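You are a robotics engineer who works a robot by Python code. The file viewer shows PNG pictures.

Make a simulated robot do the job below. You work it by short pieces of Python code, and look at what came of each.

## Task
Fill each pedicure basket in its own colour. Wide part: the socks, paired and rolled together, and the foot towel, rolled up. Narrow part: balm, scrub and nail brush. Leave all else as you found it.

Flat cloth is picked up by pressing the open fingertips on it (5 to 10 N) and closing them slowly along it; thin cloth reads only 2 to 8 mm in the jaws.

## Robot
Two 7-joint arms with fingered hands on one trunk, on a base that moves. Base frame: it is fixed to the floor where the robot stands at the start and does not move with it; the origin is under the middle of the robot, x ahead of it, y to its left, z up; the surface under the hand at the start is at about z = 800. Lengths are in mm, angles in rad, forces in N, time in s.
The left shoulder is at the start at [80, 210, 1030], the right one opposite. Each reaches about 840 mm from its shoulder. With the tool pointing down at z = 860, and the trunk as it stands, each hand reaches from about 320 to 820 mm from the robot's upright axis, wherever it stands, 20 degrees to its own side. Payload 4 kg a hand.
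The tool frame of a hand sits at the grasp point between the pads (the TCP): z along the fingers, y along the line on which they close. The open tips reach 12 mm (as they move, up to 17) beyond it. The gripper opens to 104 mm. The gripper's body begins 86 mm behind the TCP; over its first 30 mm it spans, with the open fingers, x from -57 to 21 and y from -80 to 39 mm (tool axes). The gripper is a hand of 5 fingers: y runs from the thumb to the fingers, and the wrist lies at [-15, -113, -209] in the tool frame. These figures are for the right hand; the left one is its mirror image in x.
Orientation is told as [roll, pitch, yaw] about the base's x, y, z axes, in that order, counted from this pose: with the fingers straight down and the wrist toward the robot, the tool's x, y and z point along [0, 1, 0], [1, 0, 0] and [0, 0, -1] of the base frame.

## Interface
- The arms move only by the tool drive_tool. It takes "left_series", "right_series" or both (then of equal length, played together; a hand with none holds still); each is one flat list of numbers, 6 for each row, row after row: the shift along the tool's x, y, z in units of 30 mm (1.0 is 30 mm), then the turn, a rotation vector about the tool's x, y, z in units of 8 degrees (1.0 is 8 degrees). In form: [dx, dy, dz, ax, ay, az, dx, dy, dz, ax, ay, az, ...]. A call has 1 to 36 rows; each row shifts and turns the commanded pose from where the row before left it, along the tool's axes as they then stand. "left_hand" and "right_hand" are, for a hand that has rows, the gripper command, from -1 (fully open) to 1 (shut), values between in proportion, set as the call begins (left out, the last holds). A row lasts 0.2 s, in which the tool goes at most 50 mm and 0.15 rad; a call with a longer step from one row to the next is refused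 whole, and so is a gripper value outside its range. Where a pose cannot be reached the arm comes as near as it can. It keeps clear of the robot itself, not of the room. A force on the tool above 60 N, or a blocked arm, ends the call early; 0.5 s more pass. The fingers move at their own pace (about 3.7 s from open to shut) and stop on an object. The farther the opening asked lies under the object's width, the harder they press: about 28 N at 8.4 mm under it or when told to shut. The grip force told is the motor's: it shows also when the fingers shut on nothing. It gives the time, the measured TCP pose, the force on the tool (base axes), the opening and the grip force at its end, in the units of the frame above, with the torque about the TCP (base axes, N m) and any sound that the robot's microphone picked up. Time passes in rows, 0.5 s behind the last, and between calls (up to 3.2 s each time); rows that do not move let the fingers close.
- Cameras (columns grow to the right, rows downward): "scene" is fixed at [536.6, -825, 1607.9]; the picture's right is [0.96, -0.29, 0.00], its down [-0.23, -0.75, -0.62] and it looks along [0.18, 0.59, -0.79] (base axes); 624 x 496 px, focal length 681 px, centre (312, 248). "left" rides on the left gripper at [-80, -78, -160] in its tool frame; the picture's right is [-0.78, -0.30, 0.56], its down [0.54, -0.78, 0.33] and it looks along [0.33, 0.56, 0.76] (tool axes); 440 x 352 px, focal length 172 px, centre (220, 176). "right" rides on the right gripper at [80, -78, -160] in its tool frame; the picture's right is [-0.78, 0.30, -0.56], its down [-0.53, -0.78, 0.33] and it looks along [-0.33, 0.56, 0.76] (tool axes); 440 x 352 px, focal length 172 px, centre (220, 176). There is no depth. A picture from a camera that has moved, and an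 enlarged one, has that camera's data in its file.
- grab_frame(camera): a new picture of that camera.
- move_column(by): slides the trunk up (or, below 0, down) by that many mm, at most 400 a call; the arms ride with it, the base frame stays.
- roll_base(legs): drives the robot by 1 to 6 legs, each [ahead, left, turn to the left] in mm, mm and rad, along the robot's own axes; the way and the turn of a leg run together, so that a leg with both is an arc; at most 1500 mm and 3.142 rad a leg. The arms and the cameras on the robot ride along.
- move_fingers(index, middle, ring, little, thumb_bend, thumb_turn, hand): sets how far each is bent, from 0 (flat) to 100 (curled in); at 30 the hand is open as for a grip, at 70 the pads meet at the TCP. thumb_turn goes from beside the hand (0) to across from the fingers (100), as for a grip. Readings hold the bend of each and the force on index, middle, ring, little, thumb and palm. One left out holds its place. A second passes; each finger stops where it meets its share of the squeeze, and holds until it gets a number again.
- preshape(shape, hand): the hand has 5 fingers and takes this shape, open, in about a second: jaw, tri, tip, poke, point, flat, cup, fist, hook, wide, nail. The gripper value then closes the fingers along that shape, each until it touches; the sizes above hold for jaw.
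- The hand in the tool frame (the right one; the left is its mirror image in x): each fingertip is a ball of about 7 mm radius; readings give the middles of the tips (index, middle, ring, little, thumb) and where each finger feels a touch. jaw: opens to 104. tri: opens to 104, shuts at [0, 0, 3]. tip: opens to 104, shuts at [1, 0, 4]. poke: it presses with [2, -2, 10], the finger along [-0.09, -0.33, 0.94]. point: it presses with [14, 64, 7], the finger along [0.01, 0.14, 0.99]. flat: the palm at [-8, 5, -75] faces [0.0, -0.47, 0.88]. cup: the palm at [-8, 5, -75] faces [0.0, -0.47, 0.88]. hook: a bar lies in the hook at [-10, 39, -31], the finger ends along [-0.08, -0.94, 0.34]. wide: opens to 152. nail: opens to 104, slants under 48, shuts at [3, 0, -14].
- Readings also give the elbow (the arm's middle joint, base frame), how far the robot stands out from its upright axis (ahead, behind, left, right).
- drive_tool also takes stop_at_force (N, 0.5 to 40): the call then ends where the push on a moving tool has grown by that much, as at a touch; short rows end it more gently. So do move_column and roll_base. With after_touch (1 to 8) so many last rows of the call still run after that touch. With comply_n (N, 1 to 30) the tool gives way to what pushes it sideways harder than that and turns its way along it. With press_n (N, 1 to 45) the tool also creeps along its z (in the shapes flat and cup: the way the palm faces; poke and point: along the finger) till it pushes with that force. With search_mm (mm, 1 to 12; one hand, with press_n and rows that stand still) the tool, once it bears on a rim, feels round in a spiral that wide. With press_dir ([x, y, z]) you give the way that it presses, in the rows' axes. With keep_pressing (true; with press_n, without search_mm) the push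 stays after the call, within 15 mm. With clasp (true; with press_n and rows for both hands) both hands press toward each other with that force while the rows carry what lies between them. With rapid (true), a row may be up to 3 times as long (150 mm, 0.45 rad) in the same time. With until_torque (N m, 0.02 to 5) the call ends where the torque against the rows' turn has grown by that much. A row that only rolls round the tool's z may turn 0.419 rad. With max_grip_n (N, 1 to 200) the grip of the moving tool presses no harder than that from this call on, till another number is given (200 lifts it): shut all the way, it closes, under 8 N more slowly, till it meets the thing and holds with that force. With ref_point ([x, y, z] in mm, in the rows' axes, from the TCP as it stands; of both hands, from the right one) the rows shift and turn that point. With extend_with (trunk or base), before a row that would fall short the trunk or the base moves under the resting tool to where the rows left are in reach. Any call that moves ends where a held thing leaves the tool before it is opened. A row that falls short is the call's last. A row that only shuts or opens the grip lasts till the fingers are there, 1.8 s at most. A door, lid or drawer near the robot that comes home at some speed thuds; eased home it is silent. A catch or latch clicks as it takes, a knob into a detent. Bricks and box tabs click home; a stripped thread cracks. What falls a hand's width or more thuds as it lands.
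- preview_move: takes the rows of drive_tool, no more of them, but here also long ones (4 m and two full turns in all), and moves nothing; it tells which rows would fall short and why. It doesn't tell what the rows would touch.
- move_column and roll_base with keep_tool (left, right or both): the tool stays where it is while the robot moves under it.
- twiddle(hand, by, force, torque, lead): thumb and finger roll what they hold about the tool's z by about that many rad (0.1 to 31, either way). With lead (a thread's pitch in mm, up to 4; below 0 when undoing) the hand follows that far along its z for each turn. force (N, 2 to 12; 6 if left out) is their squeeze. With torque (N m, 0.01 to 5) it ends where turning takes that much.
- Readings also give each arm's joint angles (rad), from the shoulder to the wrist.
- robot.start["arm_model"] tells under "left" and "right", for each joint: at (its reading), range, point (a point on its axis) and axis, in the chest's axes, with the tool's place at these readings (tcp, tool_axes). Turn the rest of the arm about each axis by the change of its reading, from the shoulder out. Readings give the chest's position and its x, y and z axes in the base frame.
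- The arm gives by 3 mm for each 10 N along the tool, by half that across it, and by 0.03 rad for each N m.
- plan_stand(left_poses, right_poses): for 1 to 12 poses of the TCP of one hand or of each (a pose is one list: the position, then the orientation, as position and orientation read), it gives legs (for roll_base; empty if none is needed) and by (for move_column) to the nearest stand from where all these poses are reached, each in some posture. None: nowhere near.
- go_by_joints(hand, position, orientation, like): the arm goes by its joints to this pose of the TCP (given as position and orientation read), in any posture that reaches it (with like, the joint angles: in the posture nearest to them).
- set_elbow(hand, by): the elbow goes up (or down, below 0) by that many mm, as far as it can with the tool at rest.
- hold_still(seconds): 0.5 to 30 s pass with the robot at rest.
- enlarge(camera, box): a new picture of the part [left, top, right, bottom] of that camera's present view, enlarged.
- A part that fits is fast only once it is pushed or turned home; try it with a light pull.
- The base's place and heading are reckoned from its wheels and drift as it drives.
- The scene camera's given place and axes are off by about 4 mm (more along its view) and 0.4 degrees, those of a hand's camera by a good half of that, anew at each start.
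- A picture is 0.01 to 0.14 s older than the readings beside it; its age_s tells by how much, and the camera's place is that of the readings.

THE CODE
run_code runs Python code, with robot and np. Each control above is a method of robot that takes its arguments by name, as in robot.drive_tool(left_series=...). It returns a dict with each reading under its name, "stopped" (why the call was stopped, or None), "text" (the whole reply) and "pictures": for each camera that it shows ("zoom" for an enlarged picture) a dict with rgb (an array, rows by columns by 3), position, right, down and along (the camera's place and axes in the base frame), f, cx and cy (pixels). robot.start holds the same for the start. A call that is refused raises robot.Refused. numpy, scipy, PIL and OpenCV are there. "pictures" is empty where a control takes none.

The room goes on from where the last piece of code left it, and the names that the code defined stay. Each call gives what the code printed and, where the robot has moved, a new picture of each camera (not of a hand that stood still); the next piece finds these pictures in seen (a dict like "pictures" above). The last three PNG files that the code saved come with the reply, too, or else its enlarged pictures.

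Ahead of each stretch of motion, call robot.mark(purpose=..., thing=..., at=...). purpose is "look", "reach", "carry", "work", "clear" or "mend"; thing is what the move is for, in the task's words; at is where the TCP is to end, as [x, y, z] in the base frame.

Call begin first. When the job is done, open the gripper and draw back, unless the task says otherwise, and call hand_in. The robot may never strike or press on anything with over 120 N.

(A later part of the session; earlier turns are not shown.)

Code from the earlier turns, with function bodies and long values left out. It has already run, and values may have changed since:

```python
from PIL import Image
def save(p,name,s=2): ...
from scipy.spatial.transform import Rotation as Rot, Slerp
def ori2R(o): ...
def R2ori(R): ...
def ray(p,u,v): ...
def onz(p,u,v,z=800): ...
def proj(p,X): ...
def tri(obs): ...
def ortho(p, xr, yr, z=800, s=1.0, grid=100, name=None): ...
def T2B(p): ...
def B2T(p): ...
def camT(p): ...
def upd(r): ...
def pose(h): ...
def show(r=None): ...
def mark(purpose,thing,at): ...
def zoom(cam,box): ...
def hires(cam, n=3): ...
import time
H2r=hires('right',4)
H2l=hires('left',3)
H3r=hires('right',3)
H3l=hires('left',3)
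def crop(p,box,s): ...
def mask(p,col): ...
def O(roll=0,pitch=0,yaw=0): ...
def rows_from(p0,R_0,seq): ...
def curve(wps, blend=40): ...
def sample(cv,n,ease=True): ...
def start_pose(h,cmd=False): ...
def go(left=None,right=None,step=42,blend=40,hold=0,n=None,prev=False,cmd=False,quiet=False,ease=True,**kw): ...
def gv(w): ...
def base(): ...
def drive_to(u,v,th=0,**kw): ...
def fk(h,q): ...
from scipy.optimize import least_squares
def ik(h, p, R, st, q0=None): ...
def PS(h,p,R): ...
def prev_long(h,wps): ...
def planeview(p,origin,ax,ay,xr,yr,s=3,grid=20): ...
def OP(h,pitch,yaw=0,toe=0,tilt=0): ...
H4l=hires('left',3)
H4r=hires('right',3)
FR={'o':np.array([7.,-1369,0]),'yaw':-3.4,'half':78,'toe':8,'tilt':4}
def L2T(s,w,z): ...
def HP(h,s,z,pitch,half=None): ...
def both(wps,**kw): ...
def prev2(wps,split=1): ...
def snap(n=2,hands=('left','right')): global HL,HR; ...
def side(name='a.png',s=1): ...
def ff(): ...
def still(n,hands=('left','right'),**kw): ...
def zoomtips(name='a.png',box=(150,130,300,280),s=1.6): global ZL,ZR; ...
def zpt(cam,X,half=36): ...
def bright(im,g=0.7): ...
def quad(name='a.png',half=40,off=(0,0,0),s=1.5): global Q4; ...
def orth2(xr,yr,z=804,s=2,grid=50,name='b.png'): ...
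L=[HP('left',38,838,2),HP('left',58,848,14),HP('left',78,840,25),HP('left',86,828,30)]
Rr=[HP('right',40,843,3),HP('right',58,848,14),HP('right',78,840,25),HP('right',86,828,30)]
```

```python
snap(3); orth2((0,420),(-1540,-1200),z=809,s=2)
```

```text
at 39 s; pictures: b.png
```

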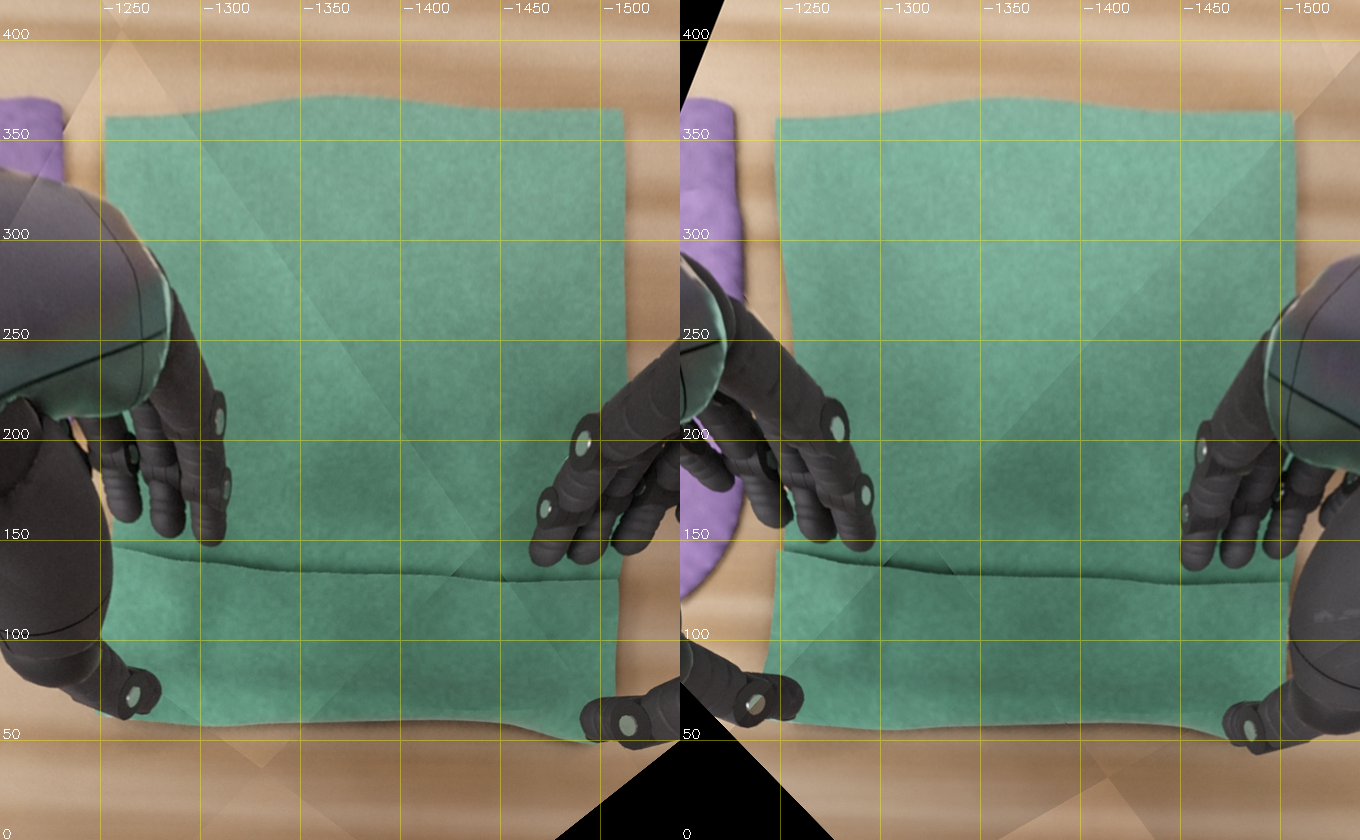

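```python
src='''
import numpy as np,math,cv2
def hand_caps(s,z,pitch,w,wf=None):
    # tool y: thumb->fingers, tool z: along fingers; pitch>0: fingers point back
    a=math.radians(pitch);ey=(math.cos(a),-math.sin(a));ez=(-math.sin(a),-math.cos(a))
    T=lambda y,zz:(s+y*ey[0]+zz*ez[0],z+y*ey[1]+zz*ez[1])
    h=w/2+7; f=(w if wf is None else wf)/2+7
    return [(T(-h-1,3),T(-0.55*h-22,-45),8),(T(f,4),T(0.6*f+24,-36),7),(T(0.6*f+24,-36),T(22,-75),8)]
def segseg(p,q,a,b):
    d1x,d1y=q[0]-p[0],q[1]-p[1];d2x,d2y=b[0]-a[0],b[1]-a[1];rx,ry=p[0]-a[0],p[1]-a[1]
    A=d1x*d1x+d1y*d1y;E=d2x*d2x+d2y*d2y;F=d2x*rx+d2y*ry;C=d1x*rx+d1y*ry;B=d1x*d2x+d1y*d2y;D=A*E-B*B
    s=min(1,max(0,(B*F-C*E)/D)) if D>1e-9 else 0.
    t=(B*s+F)/E
    if t<0:t=0;s=min(1,max(0,-C/A))
    elif t>1:t=1;s=min(1,max(0,(B-C)/A))
    return s,t
class Sim:
    def __init__(S,P,kappa=.2,th=4.5,mt=.6,mc=.5,mf=1.):
        S.P=np.array(P,float);S.V=S.P*0;S.l=float(np.linalg.norm(S.P[-1]-S.P[-2]));S.k=kappa*9810*S.l;S.th=th;S.mt,S.mc,S.mf=mt,mc,mf;S.frames=[];S.caps=[]
        S.m=np.ones(len(P));S.m[[0,-1]]=.5
    def run(S,f,T,nf=3,dt=1e-3):
        n=int(T/dt);N=len(S.P);w=(1/S.m).tolist();th=S.th;r=th/2;old=f(0.)
        for it in range(n):
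            caps=f((it+1)/n);P=S.P;e=P[1:]-P[:-1];L2=(e*e).sum(1)
            ang=np.arctan2(e[:-1,0]*e[1:,1]-e[:-1,1]*e[1:,0],(e[:-1]*e[1:]).sum(1));tq=np.zeros(N-1);tq[1:]-=S.k*ang;tq[:-1]+=S.k*ang
            g=np.stack([-e[:,1],e[:,0]],1)*(tq/L2)[:,None];F=np.zeros((N,2));F[1:]+=g;F[:-1]-=g
            V=(S.V+dt*(F/S.m[:,None]+[0,-9810]))*(1-12*dt);X=(P+dt*V).tolist();P0=P.tolist()
            if it%8==0:
                d=P[:,None]-P[None,:-1];t=np.clip((d*e).sum(2)/L2,0,1);D=np.linalg.norm(d-t[...,None]*e,axis=2)
                cc=[(i,j) for i,j in zip(*[x.tolist() for x in np.nonzero(D<th+5)]) if i!=j and i!=j+1]
                cf=[]
                for c,(a,b,R) in enumerate(caps):
                    for j in range(N-1):
                        s,t=segseg(P0[j],P0[j+1],a,b)
                        if math.hypot(P0[j][0]+s*(P0[j+1][0]-P0[j][0])-a[0]-t*(b[0]-a[0]),P0[j][1]+s*(P0[j+1][1]-P0[j][1])-a[1]-t*(b[1]-a[1]))<R+r+5:cf.append((c,j))
            for rep in range(2):
                for j in range(N-1):
                    a,b=X[j],X[j+1];dx,dy=b[0]-a[0],b[1]-a[1];d=math.hypot(dx,dy);c=(d-S.l)/d/(w[j]+w[j+1])
                    a[0]+=w[j]*c*dx;a[1]+=w[j]*c*dy;b[0]-=w[j+1]*c*dx;b[1]-=w[j+1]*c*dy
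                for c,j in cf:
                    A,B,R=caps[c];a,b=X[j],X[j+1];s,t=segseg(a,b,A,B);u=1-s
                    nx=u*a[0]+s*b[0]-A[0]-t*(B[0]-A[0]);ny=u*a[1]+s*b[1]-A[1]-t*(B[1]-A[1]);d=math.hypot(nx,ny)+1e-9;pen=min(R+r-d,.6)
                    if pen>0:
                        nx/=d;ny/=d;oA,oB,_=old[c]
                        mx=u*(a[0]-P0[j][0])+s*(b[0]-P0[j+1][0])-(1-t)*(A[0]-oA[0])-t*(B[0]-oB[0]);my=u*(a[1]-P0[j][1])+s*(b[1]-P0[j+1][1])-(1-t)*(A[1]-oA[1])-t*(B[1]-oB[1])
                        fr=max(-S.mf*pen,min(S.mf*pen,-mx*ny+my*nx));W=u*u*w[j]+s*s*w[j+1];cx=(pen*nx+fr*ny)/W;cy=(pen*ny-fr*nx)/W
                        a[0]+=u*w[j]*cx;a[1]+=u*w[j]*cy;b[0]+=s*w[j+1]*cx;b[1]+=s*w[j+1]*cy
                for i,j in cc:
                    p,a,b=X[i],X[j],X[j+1];dx,dy=b[0]-a[0],b[1]-a[1];s=min(1,max(0,((p[0]-a[0])*dx+(p[1]-a[1])*dy)/(dx*dx+dy*dy)));u=1-s
                    nx=p[0]-a[0]-s*dx;ny=p[1]-a[1]-s*dy;d=math.hypot(nx,ny)+1e-9;pen=th-d
                    if pen>0:
                        nx/=d;ny/=d
                        mx=p[0]-P0[i][0]-u*(a[0]-P0[j][0])-s*(b[0]-P0[j+1][0]);my=p[1]-P0[i][1]-u*(a[1]-P0[j][1])-s*(b[1]-P0[j+1][1])
                        fr=max(-S.mc*pen,min(S.mc*pen,-mx*ny+my*nx));W=w[i]+u*u*w[j]+s*s*w[j+1];cx=(pen*nx+fr*ny)/W;cy=(pen*ny-fr*nx)/W
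                        p[0]+=w[i]*cx;p[1]+=w[i]*cy;a[0]-=u*w[j]*cx;a[1]-=u*w[j]*cy;b[0]-=s*w[j+1]*cx;b[1]-=s*w[j+1]*cy
                for i in range(N):
                    p=X[i];pen=r-p[1]
                    if pen>0:p[1]=r;p[0]-=max(-S.mt*pen,min(S.mt*pen,p[0]-P0[i][0]))
            X=np.array(X);S.V=np.clip((X-P)/dt,-500,500);S.P=X;old=caps
            if nf and (it+1)%(n//nf)==0:S.frames.append((X.copy(),caps))
        S.caps=old
    def keys(S,K,fn=hand_caps,speed=110,nf=1):
        for a,b in zip(K[:-1],K[1:]):
            a=np.array(a,float);b=np.array(b,float);T=max(np.abs(b-a).max()/speed,.2)
            S.run(lambda t:fn(*(a+(b-a)*t).tolist()),T,nf)
    def turns(S):
        e=np.diff(S.P,axis=0);return float(np.arctan2(e[:-1,0]*e[1:,1]-e[:-1,1]*e[1:,0],(e[:-1]*e[1:]).sum(1)).sum()/2/np.pi)
def draw(frames,x0=30,W=200,H=90,sc=1.1):
    out=[]
    for P,caps in frames:
        im=np.full((int(H*sc),int(W*sc),3),255,np.uint8);xx=x0 if x0 is not None else P[:,0].min()-50
        T=lambda p:(int((p[0]-xx)*sc*16),int((H-4-p[1])*sc*16))
        cv2.line(im,T((xx,0)),T((xx+W,0)),(0,0,0),1,16,4)
        for x in range(int(xx//50)*50,int(xx+W),50):cv2.putText(im,str(x),(int((x-xx)*sc),9),0,.3,(0,0,200),1)
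        for a,b,R in caps:cv2.line(im,T(a),T(b),(170,170,170),int(2*R*sc),16,4)
        for j in range(len(P)-1):cv2.line(im,T(P[j]),T(P[j+1]),(200,0,0) if j==0 else(0,140,60),2,16,4)
        im[:,0]=0;out.append(im)
    return np.hstack(out)
'''
exec(src)
def foldstate(n=12,L=403,edge=133,far=380,**kw):
    l=L/n;s=np.arange(n+1)*l;R_=9;xa=(edge+far-L+np.pi*R_)/2;s1=edge-xa;P=[]
    for x in s:
        if x<s1:P.append((edge-x,2.3+2*R_))
        elif x<s1+np.pi*R_:a=(x-s1)/R_;P.append((xa-R_*np.sin(a),2.3+R_+R_*np.cos(a)))
        else:P.append((far-(L-x),2.3))
    S=Sim(P,**kw);S.run(lambda t:[],.6,1);return S
def sheet(rows,name='a.png'):
    W=max(r.shape[1] for r in rows);Image.fromarray(np.vstack([np.pad(r,((0,0),(0,W-r.shape[1]),(0,0)),constant_values=255) for r in rows])).save(name)
t=time.time();rows=[]
for n,ka in((12,.1),(12,.25),(15,.2),(15,.45),(18,.5)):
    S=foldstate(n,kappa=ka);x0=S.P[:,0].min();x1=S.P[0,0];c=(x0+x1)/2;w=x1-x0+8
    S.keys([(c,50,0,w),(c,15,0,w),(c+8,15,0,28),(c+18,24,30,24),(c+34,30,55,24),(c+52,34,55,50),(c+65,70,30,50)]);S.run(lambda t:[],.4,1)
    rows.append(draw(S.frames));print(n,ka,round(S.turns(),2),round(x0),round(x1))
sheet(rows);print(time.time()-t)
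```

```text
12 0.1 0.5 46 113
12 0.25 0.5 46 113
15 0.2 0.5 58 138
15 0.45 0.5 58 136
18 0.5 1.0 67 130
0.9669523239135742
at 39 s; pictures: a.png
```

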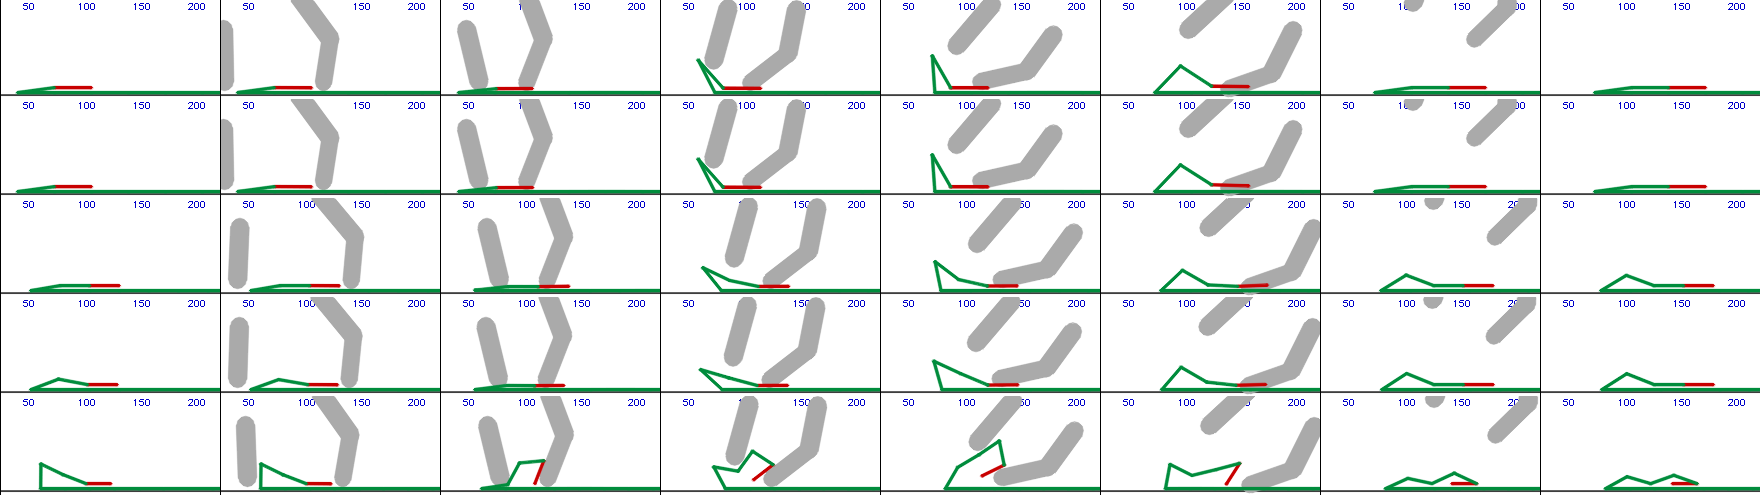

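```python
z1=zpt('left',[95,-1495,812],48);z2=zpt('right',[100,-1250,812],48);z3=zpt('left',[80,-1380,812],48);z4=zpt('right',[80,-1380,812],48)
def enh(im):
    g=im.astype(float);lo,hi=np.percentile(g[...,1],[25,99.5]);return np.clip((g-lo*.8)/(hi-lo*.8)*255,0,255).astype(np.uint8)
Image.fromarray(cv2.resize(np.vstack([np.hstack([enh(z1['rgb']),enh(z2['rgb'])]),np.hstack([enh(z3['rgb']),enh(z4['rgb'])])]),None,fx=1.5,fy=1.5,interpolation=cv2.INTER_CUBIC)).save('a.png')
print(z1['position'],z2['position'])
```

```text
[   36.1 -1352.7  1042.9] [   37.  -1395.2  1043. ]
at 39 s; pictures: a.png
```

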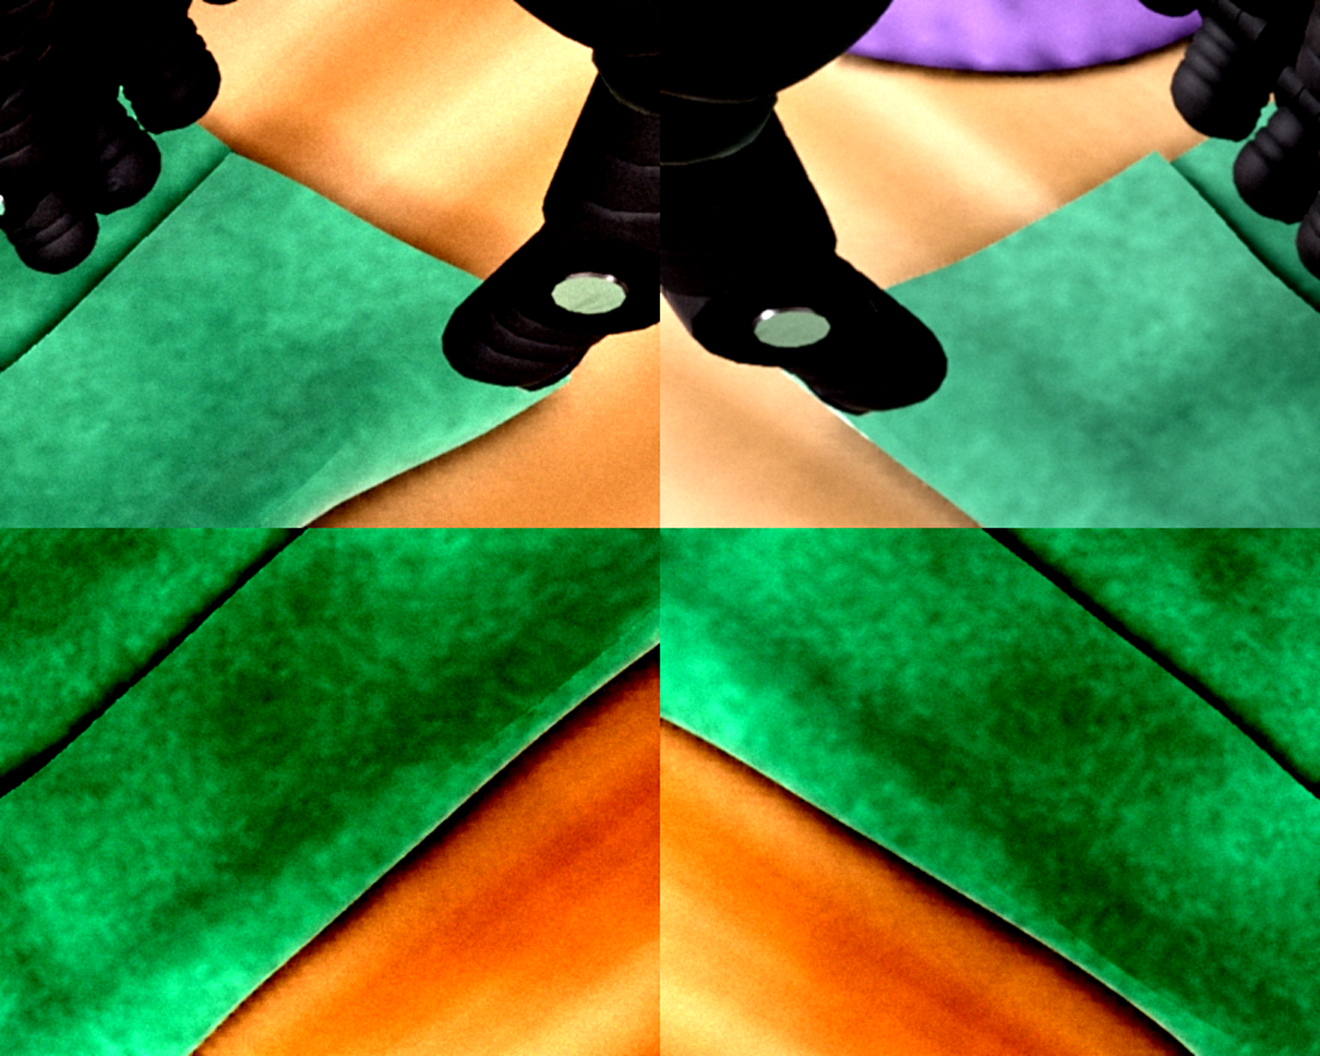

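```python
def profile(pl,pr,ur,vr,z0=805,s=3,strip=5):
    def hp(p):
        g=ortho(p,ur,vr,z=z0,s=s,grid=0).astype(np.float32).sum(2);g=np.log(g+10)
        return cv2.GaussianBlur(g,(0,0),1.2)-cv2.GaussianBlur(g,(0,0),7)
    A,B=hp(pl),hp(pr);out=[];m=16*s
    for r0 in range(4*s,A.shape[0]-(strip+4)*s,strip*s):
        t=A[r0:r0+strip*s,m:-m];t=t-t.mean(1,keepdims=True);c=cv2.matchTemplate(B[r0-4*s:r0+(strip+4)*s],t,cv2.TM_CCOEFF_NORMED)
        _,mx,_,(x,y)=cv2.minMaxLoc(c);ua=ur[1]-(r0+strip*s/2)/s;va=(vr[0]+vr[1])/2
        if 0<x<c.shape[1]-1:x=x+.5*(c[y,x-1]-c[y,x+1])/(c[y,x-1]-2*c[y,x]+c[y,x+1])
        ub=ua-(y-4*s)/s;vb=va-(x-m)/s
        X,_=tri([(pl,*proj(pl,[ua,va,z0])),(pr,*proj(pr,[ub,vb,z0]))]);out.append((ua,ub-ua,vb-va,mx,X[0],X[2]))
    return np.array(out)
zl=zpt('left',[110,-1375,810],70);zr=zpt('right',[110,-1375,810],70)
pr_=profile(zl,zr,(45,180),(-1440,-1310));print(np.array2string(pr_,precision=2))
```

```text
[[173.5   -1.33   4.     0.73 160.97 825.69]
 [168.5   -1.67   3.92   0.76 156.4  825.42]
 [163.5   -1.67   4.03   0.78 151.56 825.93]
 [158.5   -1.67   3.94   0.82 147.21 825.51]
 [153.5   -1.67   4.     0.8  142.51 825.79]
 [148.5   -1.67   3.95   0.78 138.05 825.57]
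 [143.5   -1.67   3.93   0.77 133.51 825.51]
 [138.5   -0.67  15.54   0.75 110.95 868.73]
 [133.5   -2.     4.76   0.69 122.63 829.45]
 [128.5   -1.67   5.37   0.72 117.31 832.03]
 [123.5   -1.67   5.32   0.79 112.97 831.79]
 [118.5   -1.67   5.29   0.82 108.57 831.66]
 [113.5   -1.67   5.11   0.79 104.39 830.86]
 [108.5   -1.67   4.96   0.8  100.13 830.21]
 [103.5   -1.67   4.84   0.78  95.81 829.67]
 [ 98.5   -1.67   4.76   0.8   91.41 829.33]
 [ 93.5   -1.67   4.89   0.8   86.79 829.91]
 [ 88.5   -1.67   5.01   0.79  82.2  830.43]
 [ 83.5   -1.67   5.38   0.79  77.42 832.09]
 [ 78.5   -1.67   5.86   0.77  72.63 834.16]
 [ 73.5   -1.67   6.35   0.79  67.92 836.27]
 [ 68.5   -1.67   6.35   0.71  63.58 836.27]
 [ 63.5   -1.33   5.63   0.66  59.74 833.06]
 [ 58.5   -2.    16.     0.71  51.76 870.31]
 [ 53.5   -2.33  16.     0.5   48.01 870.4 ]]
at 39 s; pictures: 233_zoom.png, 235_zoom.png
```

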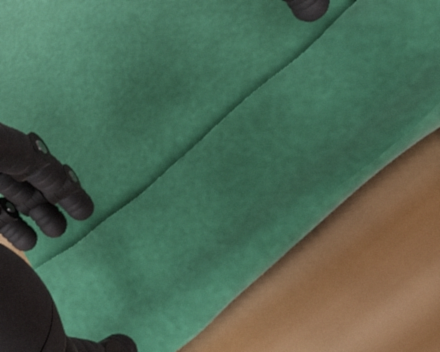

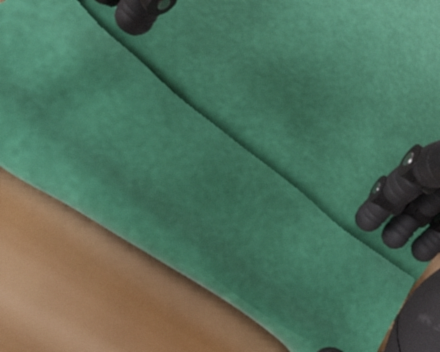

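```python
def adj(p,x):
    M=np.stack([p['right'],p['down'],p['along']],1);q=dict(p);q['position']=p['position']+M@x[:3]
    M=M@Rot.from_rotvec(np.radians(x[3:])).as_matrix();q['right'],q['down'],q['along']=M.T;return q
def match(p1,p2,X,half=22,rng=16,s=1.5):
    def hp(p,h):
        g=ortho(p,(X[0]-h,X[0]+h),(X[1]-h,X[1]+h),z=X[2],s=s,grid=0).astype(np.float32)
        if (g.sum(2)<150).mean()>0.02: return None
        g=np.log(g[...,1]+10)-np.log(g[...,0]+10)*.5;return cv2.GaussianBlur(g,(0,0),1.0)-cv2.GaussianBlur(g,(0,0),6)
    A,B=hp(p1,half),hp(p2,half+rng)
    if A is None or B is None: return None
    c=cv2.matchTemplate(B,A,cv2.TM_CCOEFF_NORMED);_,mx,_,(x,y)=cv2.minMaxLoc(c)
    if mx<.6 or not(0<x<c.shape[1]-1 and 0<y<c.shape[0]-1):return None
    fx=.5*(c[y,x-1]-c[y,x+1])/(c[y,x-1]-2*c[y,x]+c[y,x+1]);fy=.5*(c[y-1,x]-c[y+1,x])/(c[y-1,x]-2*c[y,x]+c[y+1,x])
    X2=np.array(X,float)-[(y+fy)/s-rng,(x+fx)/s-rng,0];return proj(p1,X),proj(p2,X2),X2-X
OBS=[]
def addm(p1,c1,p2,c2,pts,z=804,**kw):
    n=0
    for u,v in pts:
        m=match(p1,p2,np.array([u,v,z]),**kw)
        if m: OBS.append((p1,c1,m[0],p2,c2,m[1],z));n+=1;d=m[2]
    print(n,len(pts),d if n else None)
def sockpts(dv,du=0): return [(370+du,-1143+dv),(372+du,-1222+dv),(55+du,-995+dv),(25+du,-1015+dv),(150+du,-1205+dv),(190+du,-1125+dv),(320,-1180+dv),(100,-1080+dv)]
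addm(H3l,0,H3r,1,sockpts(0)+sockpts(203)+sockpts(413)+[(405,-1262)])
addm(H2l,0,H2r,1,sockpts(620,10))
addm(H4l,0,H4r,1,[(395,-1520),(400,-1270),(0,-1500)])
addm(H4l,0,H4r,1,[(-24,-1585),(735,-1590)],z=800)
addm(HL,0,HR,1,[(u,v) for u in(180,240,300,370) for v in(-1350,-1400)]+[(372,-1255),(375,-1512)],z=804.5,rng=10,s=2.5)
addm(H4l,0,HR,1,[(372,-1225),(150,-1215),(320,-1215)],rng=12,half=14)
addm(H4l,0,HL,0,[(372,-1225),(372,-1148)],rng=12,half=14)
addm(H4l,0,HL,0,[(735,-1590)],z=800);addm(H4r,1,HR,1,[(735,-1590),(-24,-1585)],z=800)
def res(x):
    r=[]
    for p1,c1,a,p2,c2,b,z in OBS:
        A=onz(adj(p1,x[6*c1:6*c1+6]),*a,z);B=onz(adj(p2,x[6*c2:6*c2+6]),*b,z)
        r+=list((A-B)[:2]/(np.linalg.norm(A-p1['position'])/400))
    return np.r_[r,x/np.array([2.5]*3+[.3]*3+[2.5]*3+[.3]*3)]
s=least_squares(res,np.zeros(12),loss='soft_l1');print(np.array2string(s.x,precision=2),np.median(np.abs(res(np.zeros(12))[:-12])),np.median(np.abs(s.fun[:-12])));print(s.fun[:-12])
```

```text
15 25 [-1.   8.1  0. ]
6 8 [-1.6  5.8  0. ]
1 3 [-1.   8.4  0. ]
0 2 None
9 10 [-1.4  5.6  0. ]
1 3 [0.5 5.1 0. ]
1 2 [ 1.7 -0.4  0. ]
0 1 None
0 2 None
[ 0.68  2.    0.81 -0.04 -0.03  0.03  0.55  0.39  1.19 -0.35  0.18  0.09] 2.2813026386320057 0.14354688387883435
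[ 0.4  0.1 -0.1  0.6 -0.1  0.6  0.6  0.6  0.1 -0.4 -0.1 -0.7 -0.1 -0.5  0.1  0.4 -0.1  0.3  0.   0.5 -0.1 -0.3 -0.  -0.5 -0.2  1.3 -0.2 -0.2  0.1 -0.2  0.1
 -0.5  0.1  0.5  0.1  0.2 -0.   0.4  0.3 -0.9 -0.  -0.4 -0.1 -0.5  0.1  0.1  0.1  0.1  0.1 -0.1 -0.  -0.1 -0.  -0.  -0.1 -0.1  0.  -0.  -0.1 -0.2 -0.1 -0.2
 -0.5  0.5 -0.6  0.3]
at 39 s; pictures: none, as the robot has not moved
```

```python
CAL={'left':s.x[:6].copy(),'right':s.x[6:].copy(),'scene':np.zeros(6)}
_hires=hires
def hires(cam,n=3): return adj(_hires(cam,n),CAL[cam])
def zoom(cam,box): return adj(camT(robot.enlarge(camera=cam,box=box)['pictures']['zoom']),CAL[cam])
H2l,H3l,H4l,HL=[adj(p,CAL['left']) for p in(H2l,H3l,H4l,HL)];H2r,H3r,H4r,HR=[adj(p,CAL['right']) for p in(H2r,H3r,H4r,HR)]
ENS=[(16,11,.5,.5),(20,10,.6,.5),(20,13,.6,.8),(26,10,.4,.4),(26,12,.8,.6),(32,11,.6,.5)]
def mk(e,edge=133):
    n,lam,mt,mc=e;return foldstate(n,edge=edge,kappa=(lam/(403/n))**3,mt=mt,mc=mc)
def hc2(sf,zf,pitch,w):
    # posed by the fingertip centre
    c=hand_caps(0,0,pitch,w)[1][0];return hand_caps(sf-c[0],zf-c[1],pitch,w)
t=time.time();rows=[]
for e in ENS:
    S=mk(e);x0=S.P[:,0].min()-2;x1=S.P[0,0];w=x1-x0+10;f=x1+12
    S.keys([(f,40,0,w),(f,11,0,w),(f-12,11,-2,50),(f-16,11,0,22),(f-10,13,40,16),(f+12,14,55,20),(f+40,16,50,34),(f+55,60,30,50)],fn=hc2);S.run(lambda t:[],.4,1)
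    rows.append(draw(S.frames[:1]+S.frames[2:]));print(e,round(S.turns(),2),round(x0),round(x1),S.frames[0][0][:,1].max().round())
sheet(rows);print(time.time()-t)
```

```text
(16, 11, 0.5, 0.5) 1.0 52 129 7.0
(20, 10, 0.6, 0.5) 0.5 56 138 7.0
(20, 13, 0.6, 0.8) 0.5 56 138 7.0
(26, 10, 0.4, 0.4) 0.5 53 131 7.0
(26, 12, 0.8, 0.6) 0.5 53 131 7.0
(32, 11, 0.6, 0.5) 0.5 56 133 13.0
1.9117646217346191
at 39 s; pictures: a.png
```

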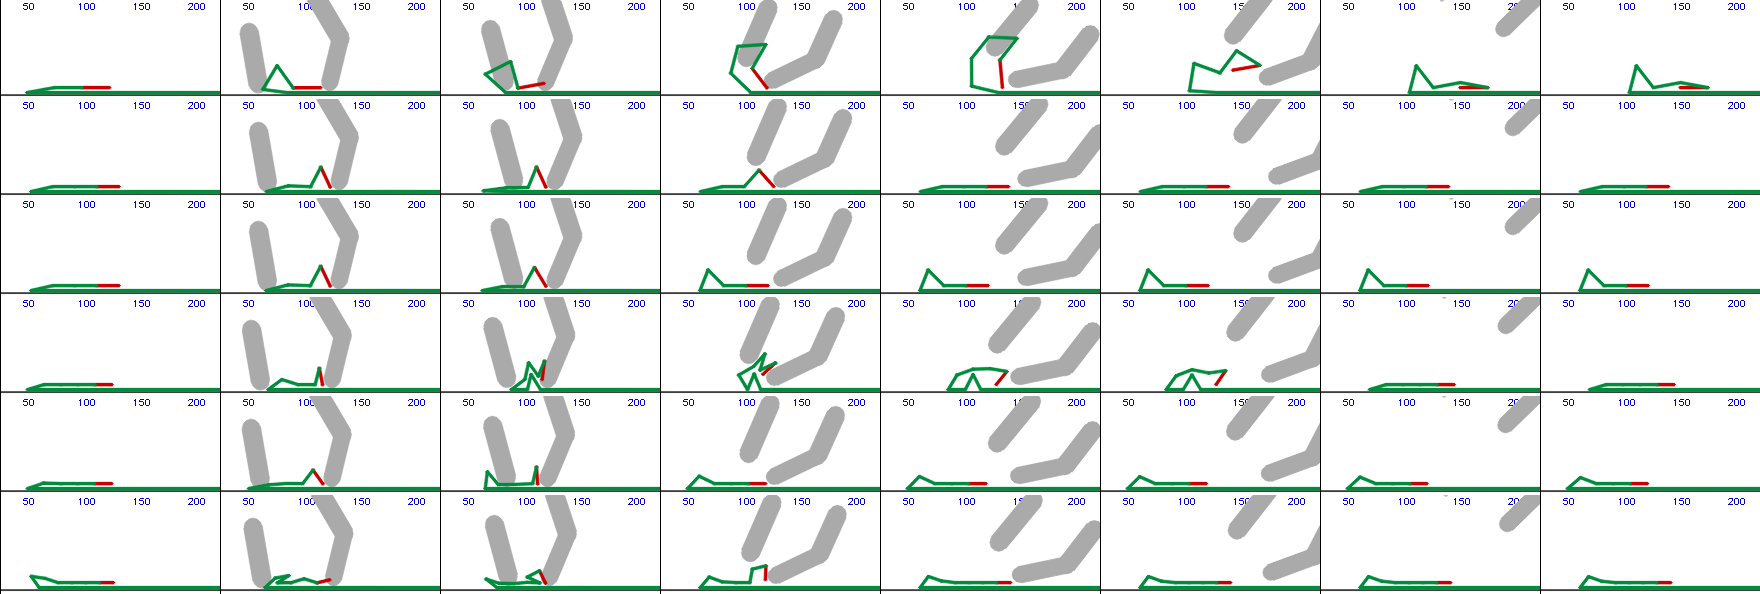

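```python
FR.update(o=np.array([0.,-1371,0]),yaw=-3.0,half=79,toe=10,tilt=2)
mark('work','green foot towel',HP('right',94,819,-3)[0])
r=both([(94,840,-3),(94,825,-3)],n=6,blend=8,left_hand=gv(34),right_hand=gv(34),quiet=True)
r=still(6,press_n=7); ff()
```

```text
left [   98.4 -1297.3   818. ] [ -1.  -3. -13.] F [-0.9  0.5  6.3] w 33.4 g 0.1 elb [ -263.9 -1405.7  1093. ] q [-1.45, 1.07, 2.05, 1.81, -0.31, -0.86, -1.05]
right [   90.2 -1454.6   819.3] [ 2. -3.  7.] F [-1.4  0.6  3.4] w 34.6 g 0.1 elb [ -194.2 -1743.1  1012. ] q [0.95, 0.74, -1.89, 1.82, 0.14, -1.09, 0.99]
base [ -355.2 -1343.8] -0.062 chest z 1229.2 t 42.5
left ff [0.0, 0.0, 0.0, 0.0, 0.0, 0.1] tips [[121.0, -1308.7, 815.4], [124.8, -1291.8, 815.3], [128.4, -1274.9, 817.6], [74.6, -1292.2, 813.5]]
right ff [0.0, 0.1, 0.0, 0.1, 0.0, 0.0] tips [[113.5, -1445.6, 816.8], [115.4, -1462.4, 816.6], [117.8, -1478.1, 820.5], [65.8, -1457.3, 814.7]]
at 43 s; pictures: scene, right, left
```

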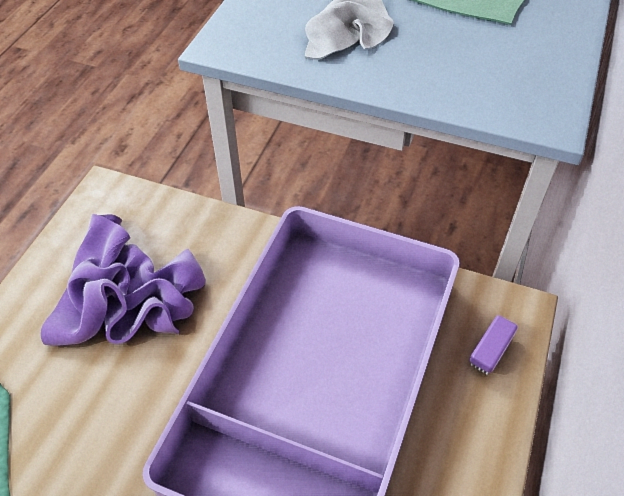

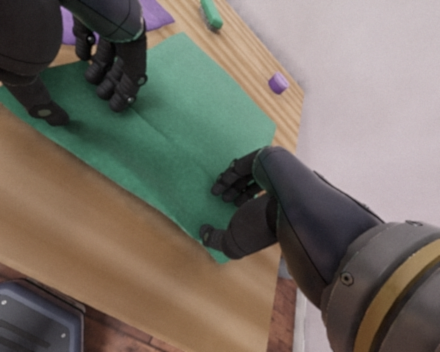

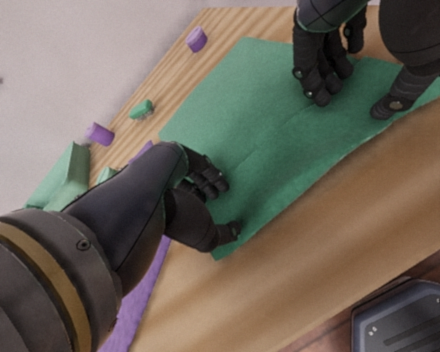

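```python
r=still(2,press_n=7)
r=still(7,left_hand=1,right_hand=1,press_n=7,max_grip_n=16); ff()
zoomtips(box=(0,40,320,296),s=1.8)
```

```text
left [   98.5 -1297.2   817.8] [ -1.  -3. -13.] F [-1.2  0.4  7.1] w 32.5 g 0.3 elb [ -263.9 -1405.7  1092. ] q [-1.45, 1.07, 2.05, 1.81, -0.31, -0.86, -1.05]
right [   90.1 -1454.6   818.9] [ 2. -3.  7.] F [-1.2  0.2  5.4] w 32.2 g 0.0 elb [ -194.2 -1743.1  1012. ] q [0.95, 0.74, -1.89, 1.82, 0.14, -1.09, 0.99]
base [ -355.2 -1343.8] -0.062 chest z 1229.2 t 43.4
left [   98.5 -1297.9   818.4] [ -2.  -3. -13.] F [-1.1 -0.5  6.1] w 0.0 g 16.0 elb [ -264.7 -1406.3  1092. ] q [-1.45, 1.07, 2.05, 1.81, -0.3, -0.86, -1.05]
right [   90.1 -1454.    819.1] [ 2. -3.  7.] F [-0.1  1.5  6.7] w 0.0 g 16.3 elb [ -194.8 -1742.3  1011. ] q [0.95, 0.74, -1.89, 1.82, 0.13, -1.08, 0.99]
base [ -355.2 -1343.8] -0.062 chest z 1229.1 t 47.0
left ff [0.1, 0.0, 0.1, 0.0, 0.0, 0.1] tips [[94.0, -1306.5, 815.4], [100.8, -1287.1, 814.7], [105.4, -1270.7, 817.8], [84.6, -1294.7, 815.2]]
right ff [0.1, 0.1, 0.1, 0.0, 0.1, 0.1] tips [[96.1, -1446.7, 815.8], [97.4, -1463.0, 813.8], [93.2, -1480.3, 818.1], [77.8, -1453.9, 815.3]]
at 47 s; pictures: scene, right, left, a.png
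```

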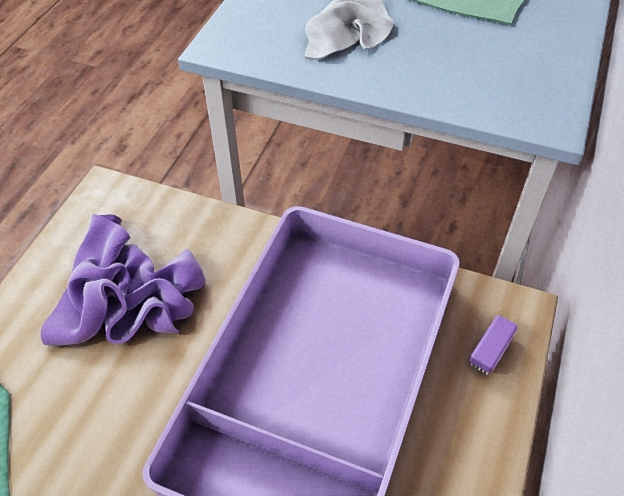

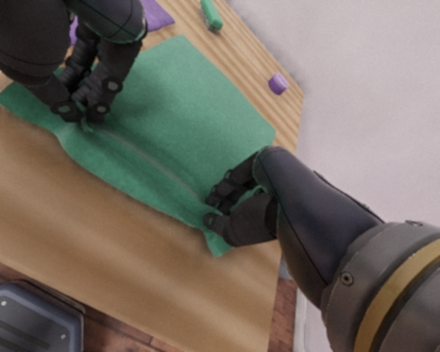

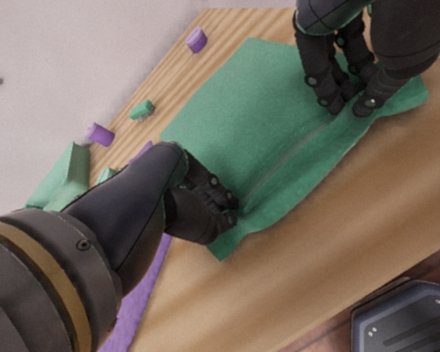

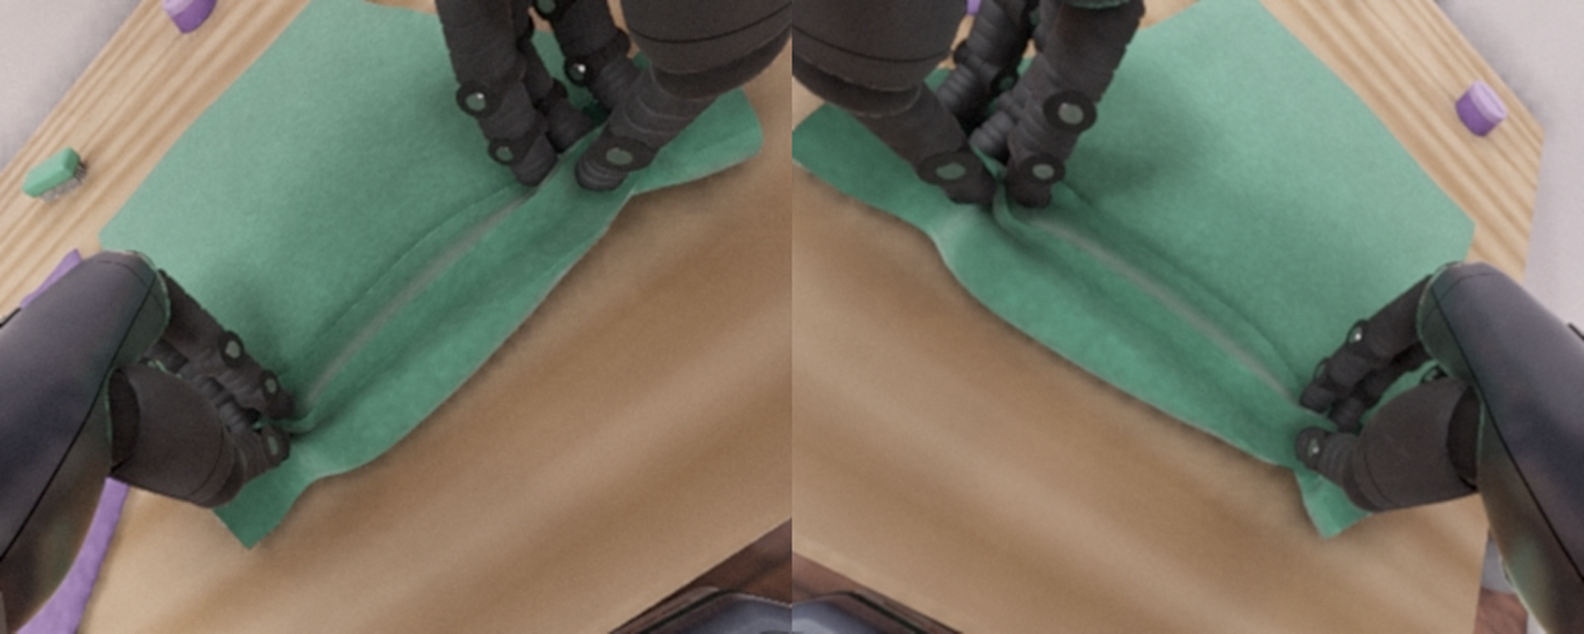

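```python
mark('work','green foot towel',HP('right',84,850,0)[0])
r=both([(84,850,0)],n=4); ff()
zoomtips(box=(0,40,320,296),s=1.8)
```

```text
left [   88.1 -1295.8   847.2] [ -2.  -0. -13.] F [-1.9 -1.9  0.4] w 0.0 g 15.7 elb [ -261.1 -1416.1  1114. ] q [-1.44, 1.15, 2.0, 1.9, -0.44, -0.96, -1.02]
right [   80.2 -1454.4   847.1] [1. 0. 7.] F [-0.3  2.7  2.1] w 0.0 g 16.2 elb [ -183.  -1744.7  1019. ] q [0.91, 0.78, -1.8, 1.9, 0.26, -1.22, 0.95]
base [ -355.2 -1343.8] -0.062 chest z 1229.1 t 48.3
left ff [0.1, 0.0, 0.0, 0.1, 0.0, 0.0] tips [[83.4, -1304.4, 844.5], [91.0, -1286.3, 841.7], [94.8, -1268.5, 846.3], [73.9, -1292.5, 844.7]]
right ff [0.0, 0.0, 0.0, 0.0, 0.0, 0.0] tips [[85.9, -1447.1, 843.4], [87.2, -1463.4, 841.4], [83.2, -1480.7, 846.2], [69.1, -1454.2, 844.4]]
at 48 s; pictures: scene, right, left, a.png
```

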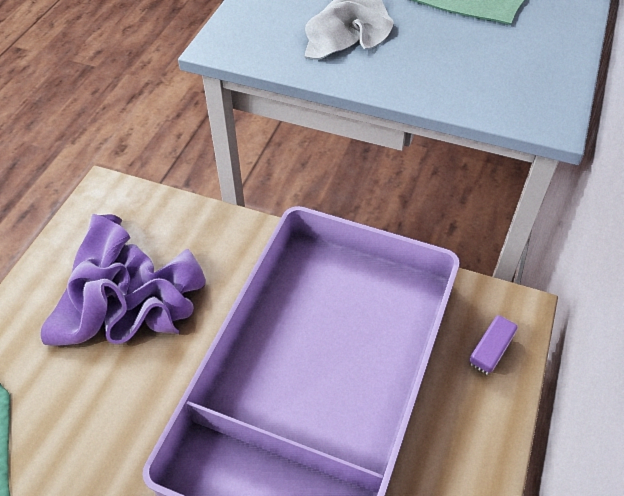

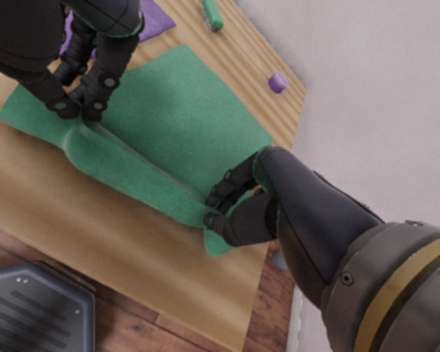

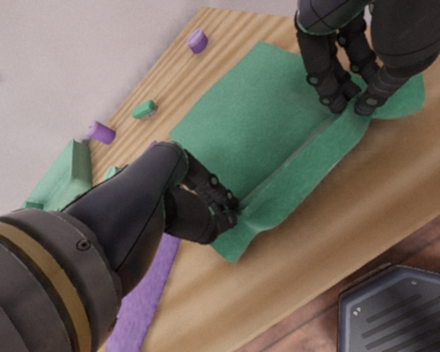

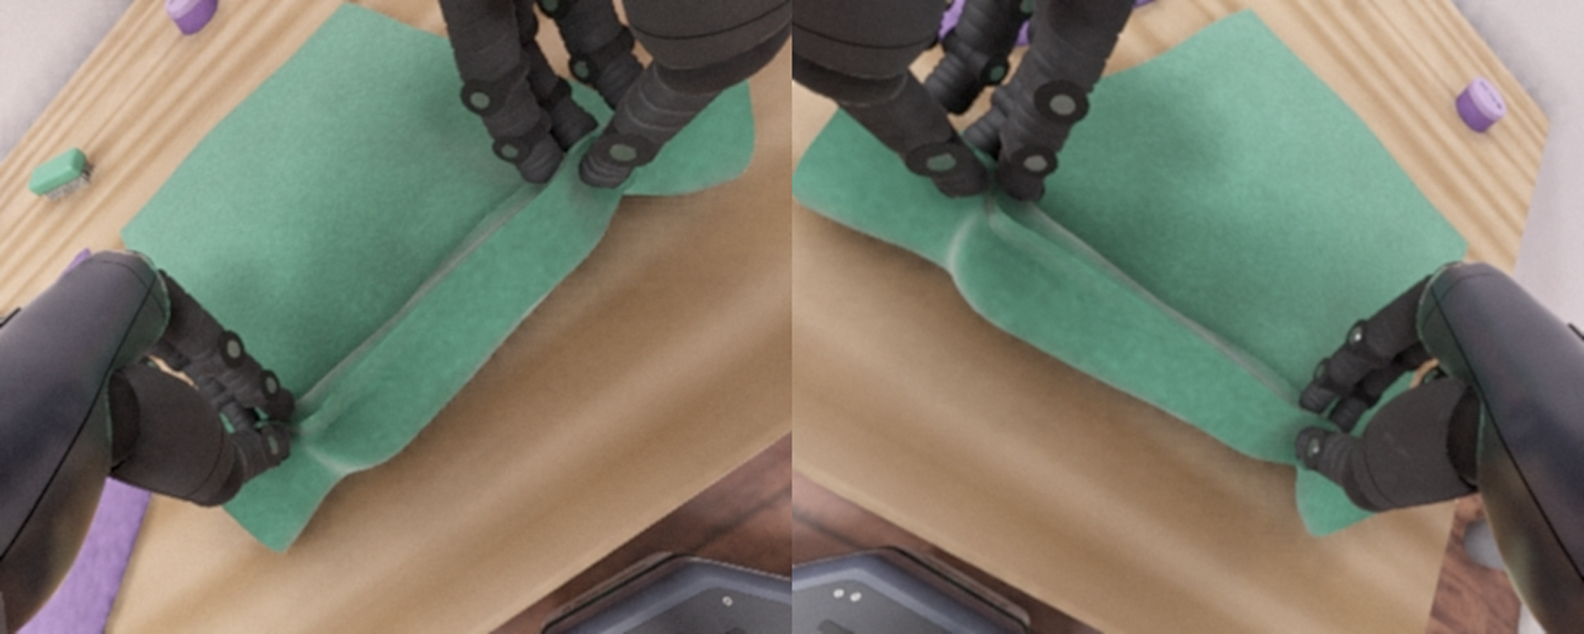

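```python
def hmap(pl,pr,ur,vr,zr=(798,870),s=2,win=(5,14),dz=1.5):
    zs=np.arange(zr[0],zr[1],dz);C=[]
    def pre(p):
        g=np.log(p['rgb'].astype(np.float32).sum(2)+30);g=cv2.GaussianBlur(g,(0,0),.7)-cv2.GaussianBlur(g,(0,0),5);return g/np.sqrt(cv2.GaussianBlur(g*g,(0,0),5)+1e-5)
    gl,gr=pre(pl),pre(pr)
    xs=np.arange(ur[1],ur[0],-1/s);ys=np.arange(vr[1],vr[0],-1/s);X,Y=np.meshgrid(xs,ys,indexing='ij')
    k=(int(win[1]*s)|1,int(win[0]*s)|1);bf=lambda a:cv2.blur(a,k)
    for z in zs:
        P=np.stack([X,Y,np.full_like(X,z)],-1);I=[]
        for p,g in((pl,gl),(pr,gr)):
            uv=proj(p,P).astype(np.float32)-.5;I.append(cv2.remap(g,uv[...,0],uv[...,1],cv2.INTER_LINEAR))
        a,b=I;C.append(bf(a*b)/np.sqrt(bf(a*a)*bf(b*b)+1e-6))
    return np.array(C),zs,xs,ys
def xsec(c,ur=(-50,70),hw=40,half=62,name='b.png',yaw=None,zr=(796,880),ret=False):
    # cross-section through point c across the roll, by stereo of the two hand cameras
    pl=zpt('left',c,half);pr=zpt('right',c,half);yaw=FR['yaw'] if yaw is None else yaw
    Rz=Rot.from_euler('z',np.radians(yaw)).as_matrix();o=np.array([c[0],c[1],0.])
    def loc(p):
        q=dict(p);q['position']=(p['position']-o)@Rz
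        for k in('right','down','along'):q[k]=p[k]@Rz
        return q
    C,zs,xs,ys=hmap(loc(pl),loc(pr),ur,(-hw,hw),zr=zr,win=(2,hw*.6),dz=1)
    ims=[]
    for j in(int(len(ys)*.2),len(ys)//2,int(len(ys)*.8)):
        M=np.clip(C[::-1,::-1,j],0,1)**2;im=cv2.resize((M*255).astype(np.uint8),(int((ur[1]-ur[0])*4),len(zs)*4));im=np.dstack([im]*3)
        for z in range(800,zr[1],20):cv2.line(im,(0,int((zr[1]-.5-z)*4)),(im.shape[1],int((zr[1]-.5-z)*4)),(120,120,0),1)
        for u in range(int(ur[0]//20*20),ur[1],20):x=int((u-ur[0])*4);cv2.line(im,(x,0),(x,im.shape[0]),(120,120,0),1);cv2.putText(im,str(u),(x+2,12),0,.4,(255,255,0),1)
        ims.append(im)
    im=np.hstack(ims)
    if ret:return im
    Image.fromarray(im).save(name)
xsec([84,-1375,825],hw=50)
snap(3); orth2((0,420),(-1540,-1200),z=804.5,s=1.5,name='c.png')
```

```text
at 48 s; pictures: b.png, c.png
```

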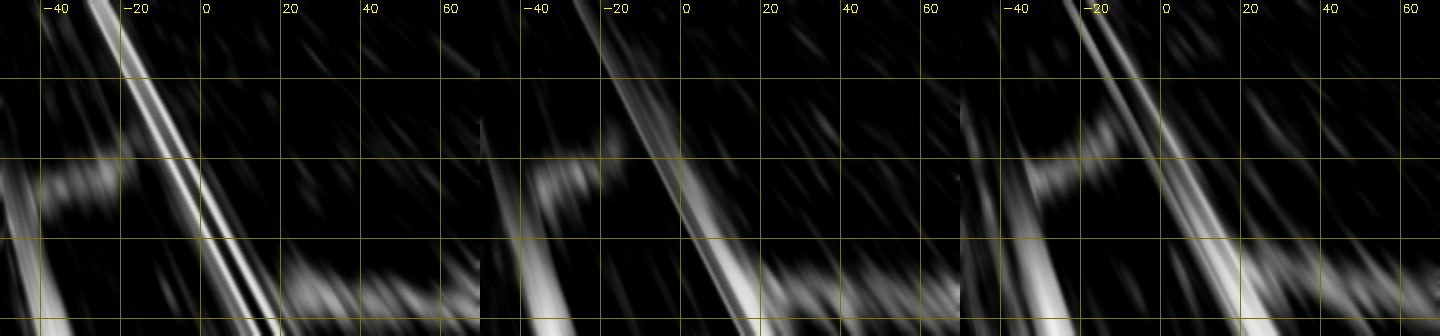

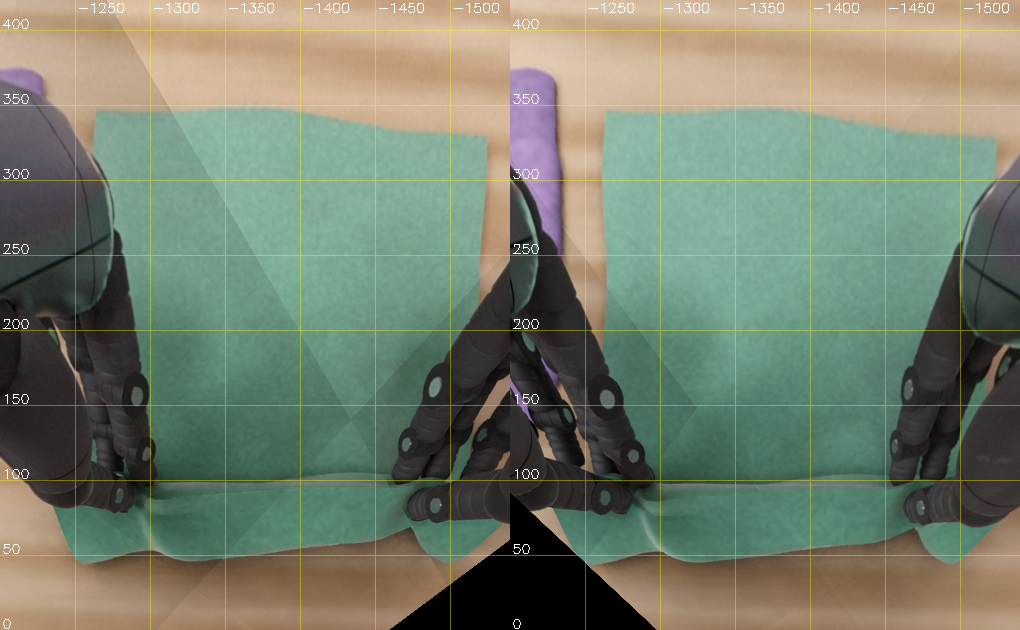

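```python
mark('mend','green foot towel',HP('right',60,823,0)[0])
r=both([(68,838,0),(60,823,0)],n=5,blend=8,quiet=True)
r=both([(60,824,0)],n=1,hold=3,left_hand=gv(26),right_hand=gv(26)); ff()
snap(3); orth2((-40,380),(-1540,-1200),z=809,s=1.8,name='c.png')
xsec([60,-1375,815],hw=45)
```

```text
left [   64.  -1295.3   823.9] [ -2.   0. -13.] F [-2.6 -0.9 -0.7] w 26.9 g 0.0 elb [ -284.7 -1411.3  1105. ] q [-1.53, 1.11, 2.1, 1.92, -0.35, -0.9, -1.03]
right [   55.7 -1453.5   822.6] [2. 0. 7.] F [-1.6  0.2  2.3] w 26.2 g 0.1 elb [ -206.2 -1747.1  1010. ] q [1.01, 0.73, -1.95, 1.92, 0.17, -1.17, 0.99]
base [ -355.2 -1343.8] -0.062 chest z 1228.8 t 51.2
left ff [0.0, 0.0, 0.0, 0.0, 0.0, 0.1] tips [[82.4, -1304.8, 820.0], [85.9, -1289.0, 819.6], [90.4, -1273.4, 821.5], [43.7, -1291.1, 821.9]]
right ff [0.0, 0.0, 0.1, 0.0, 0.0, 0.0] tips [[75.4, -1444.6, 818.4], [76.9, -1462.2, 818.1], [78.7, -1479.4, 821.1], [33.7, -1455.8, 819.6]]
at 51 s; pictures: scene, right, left, c.png, b.png
```

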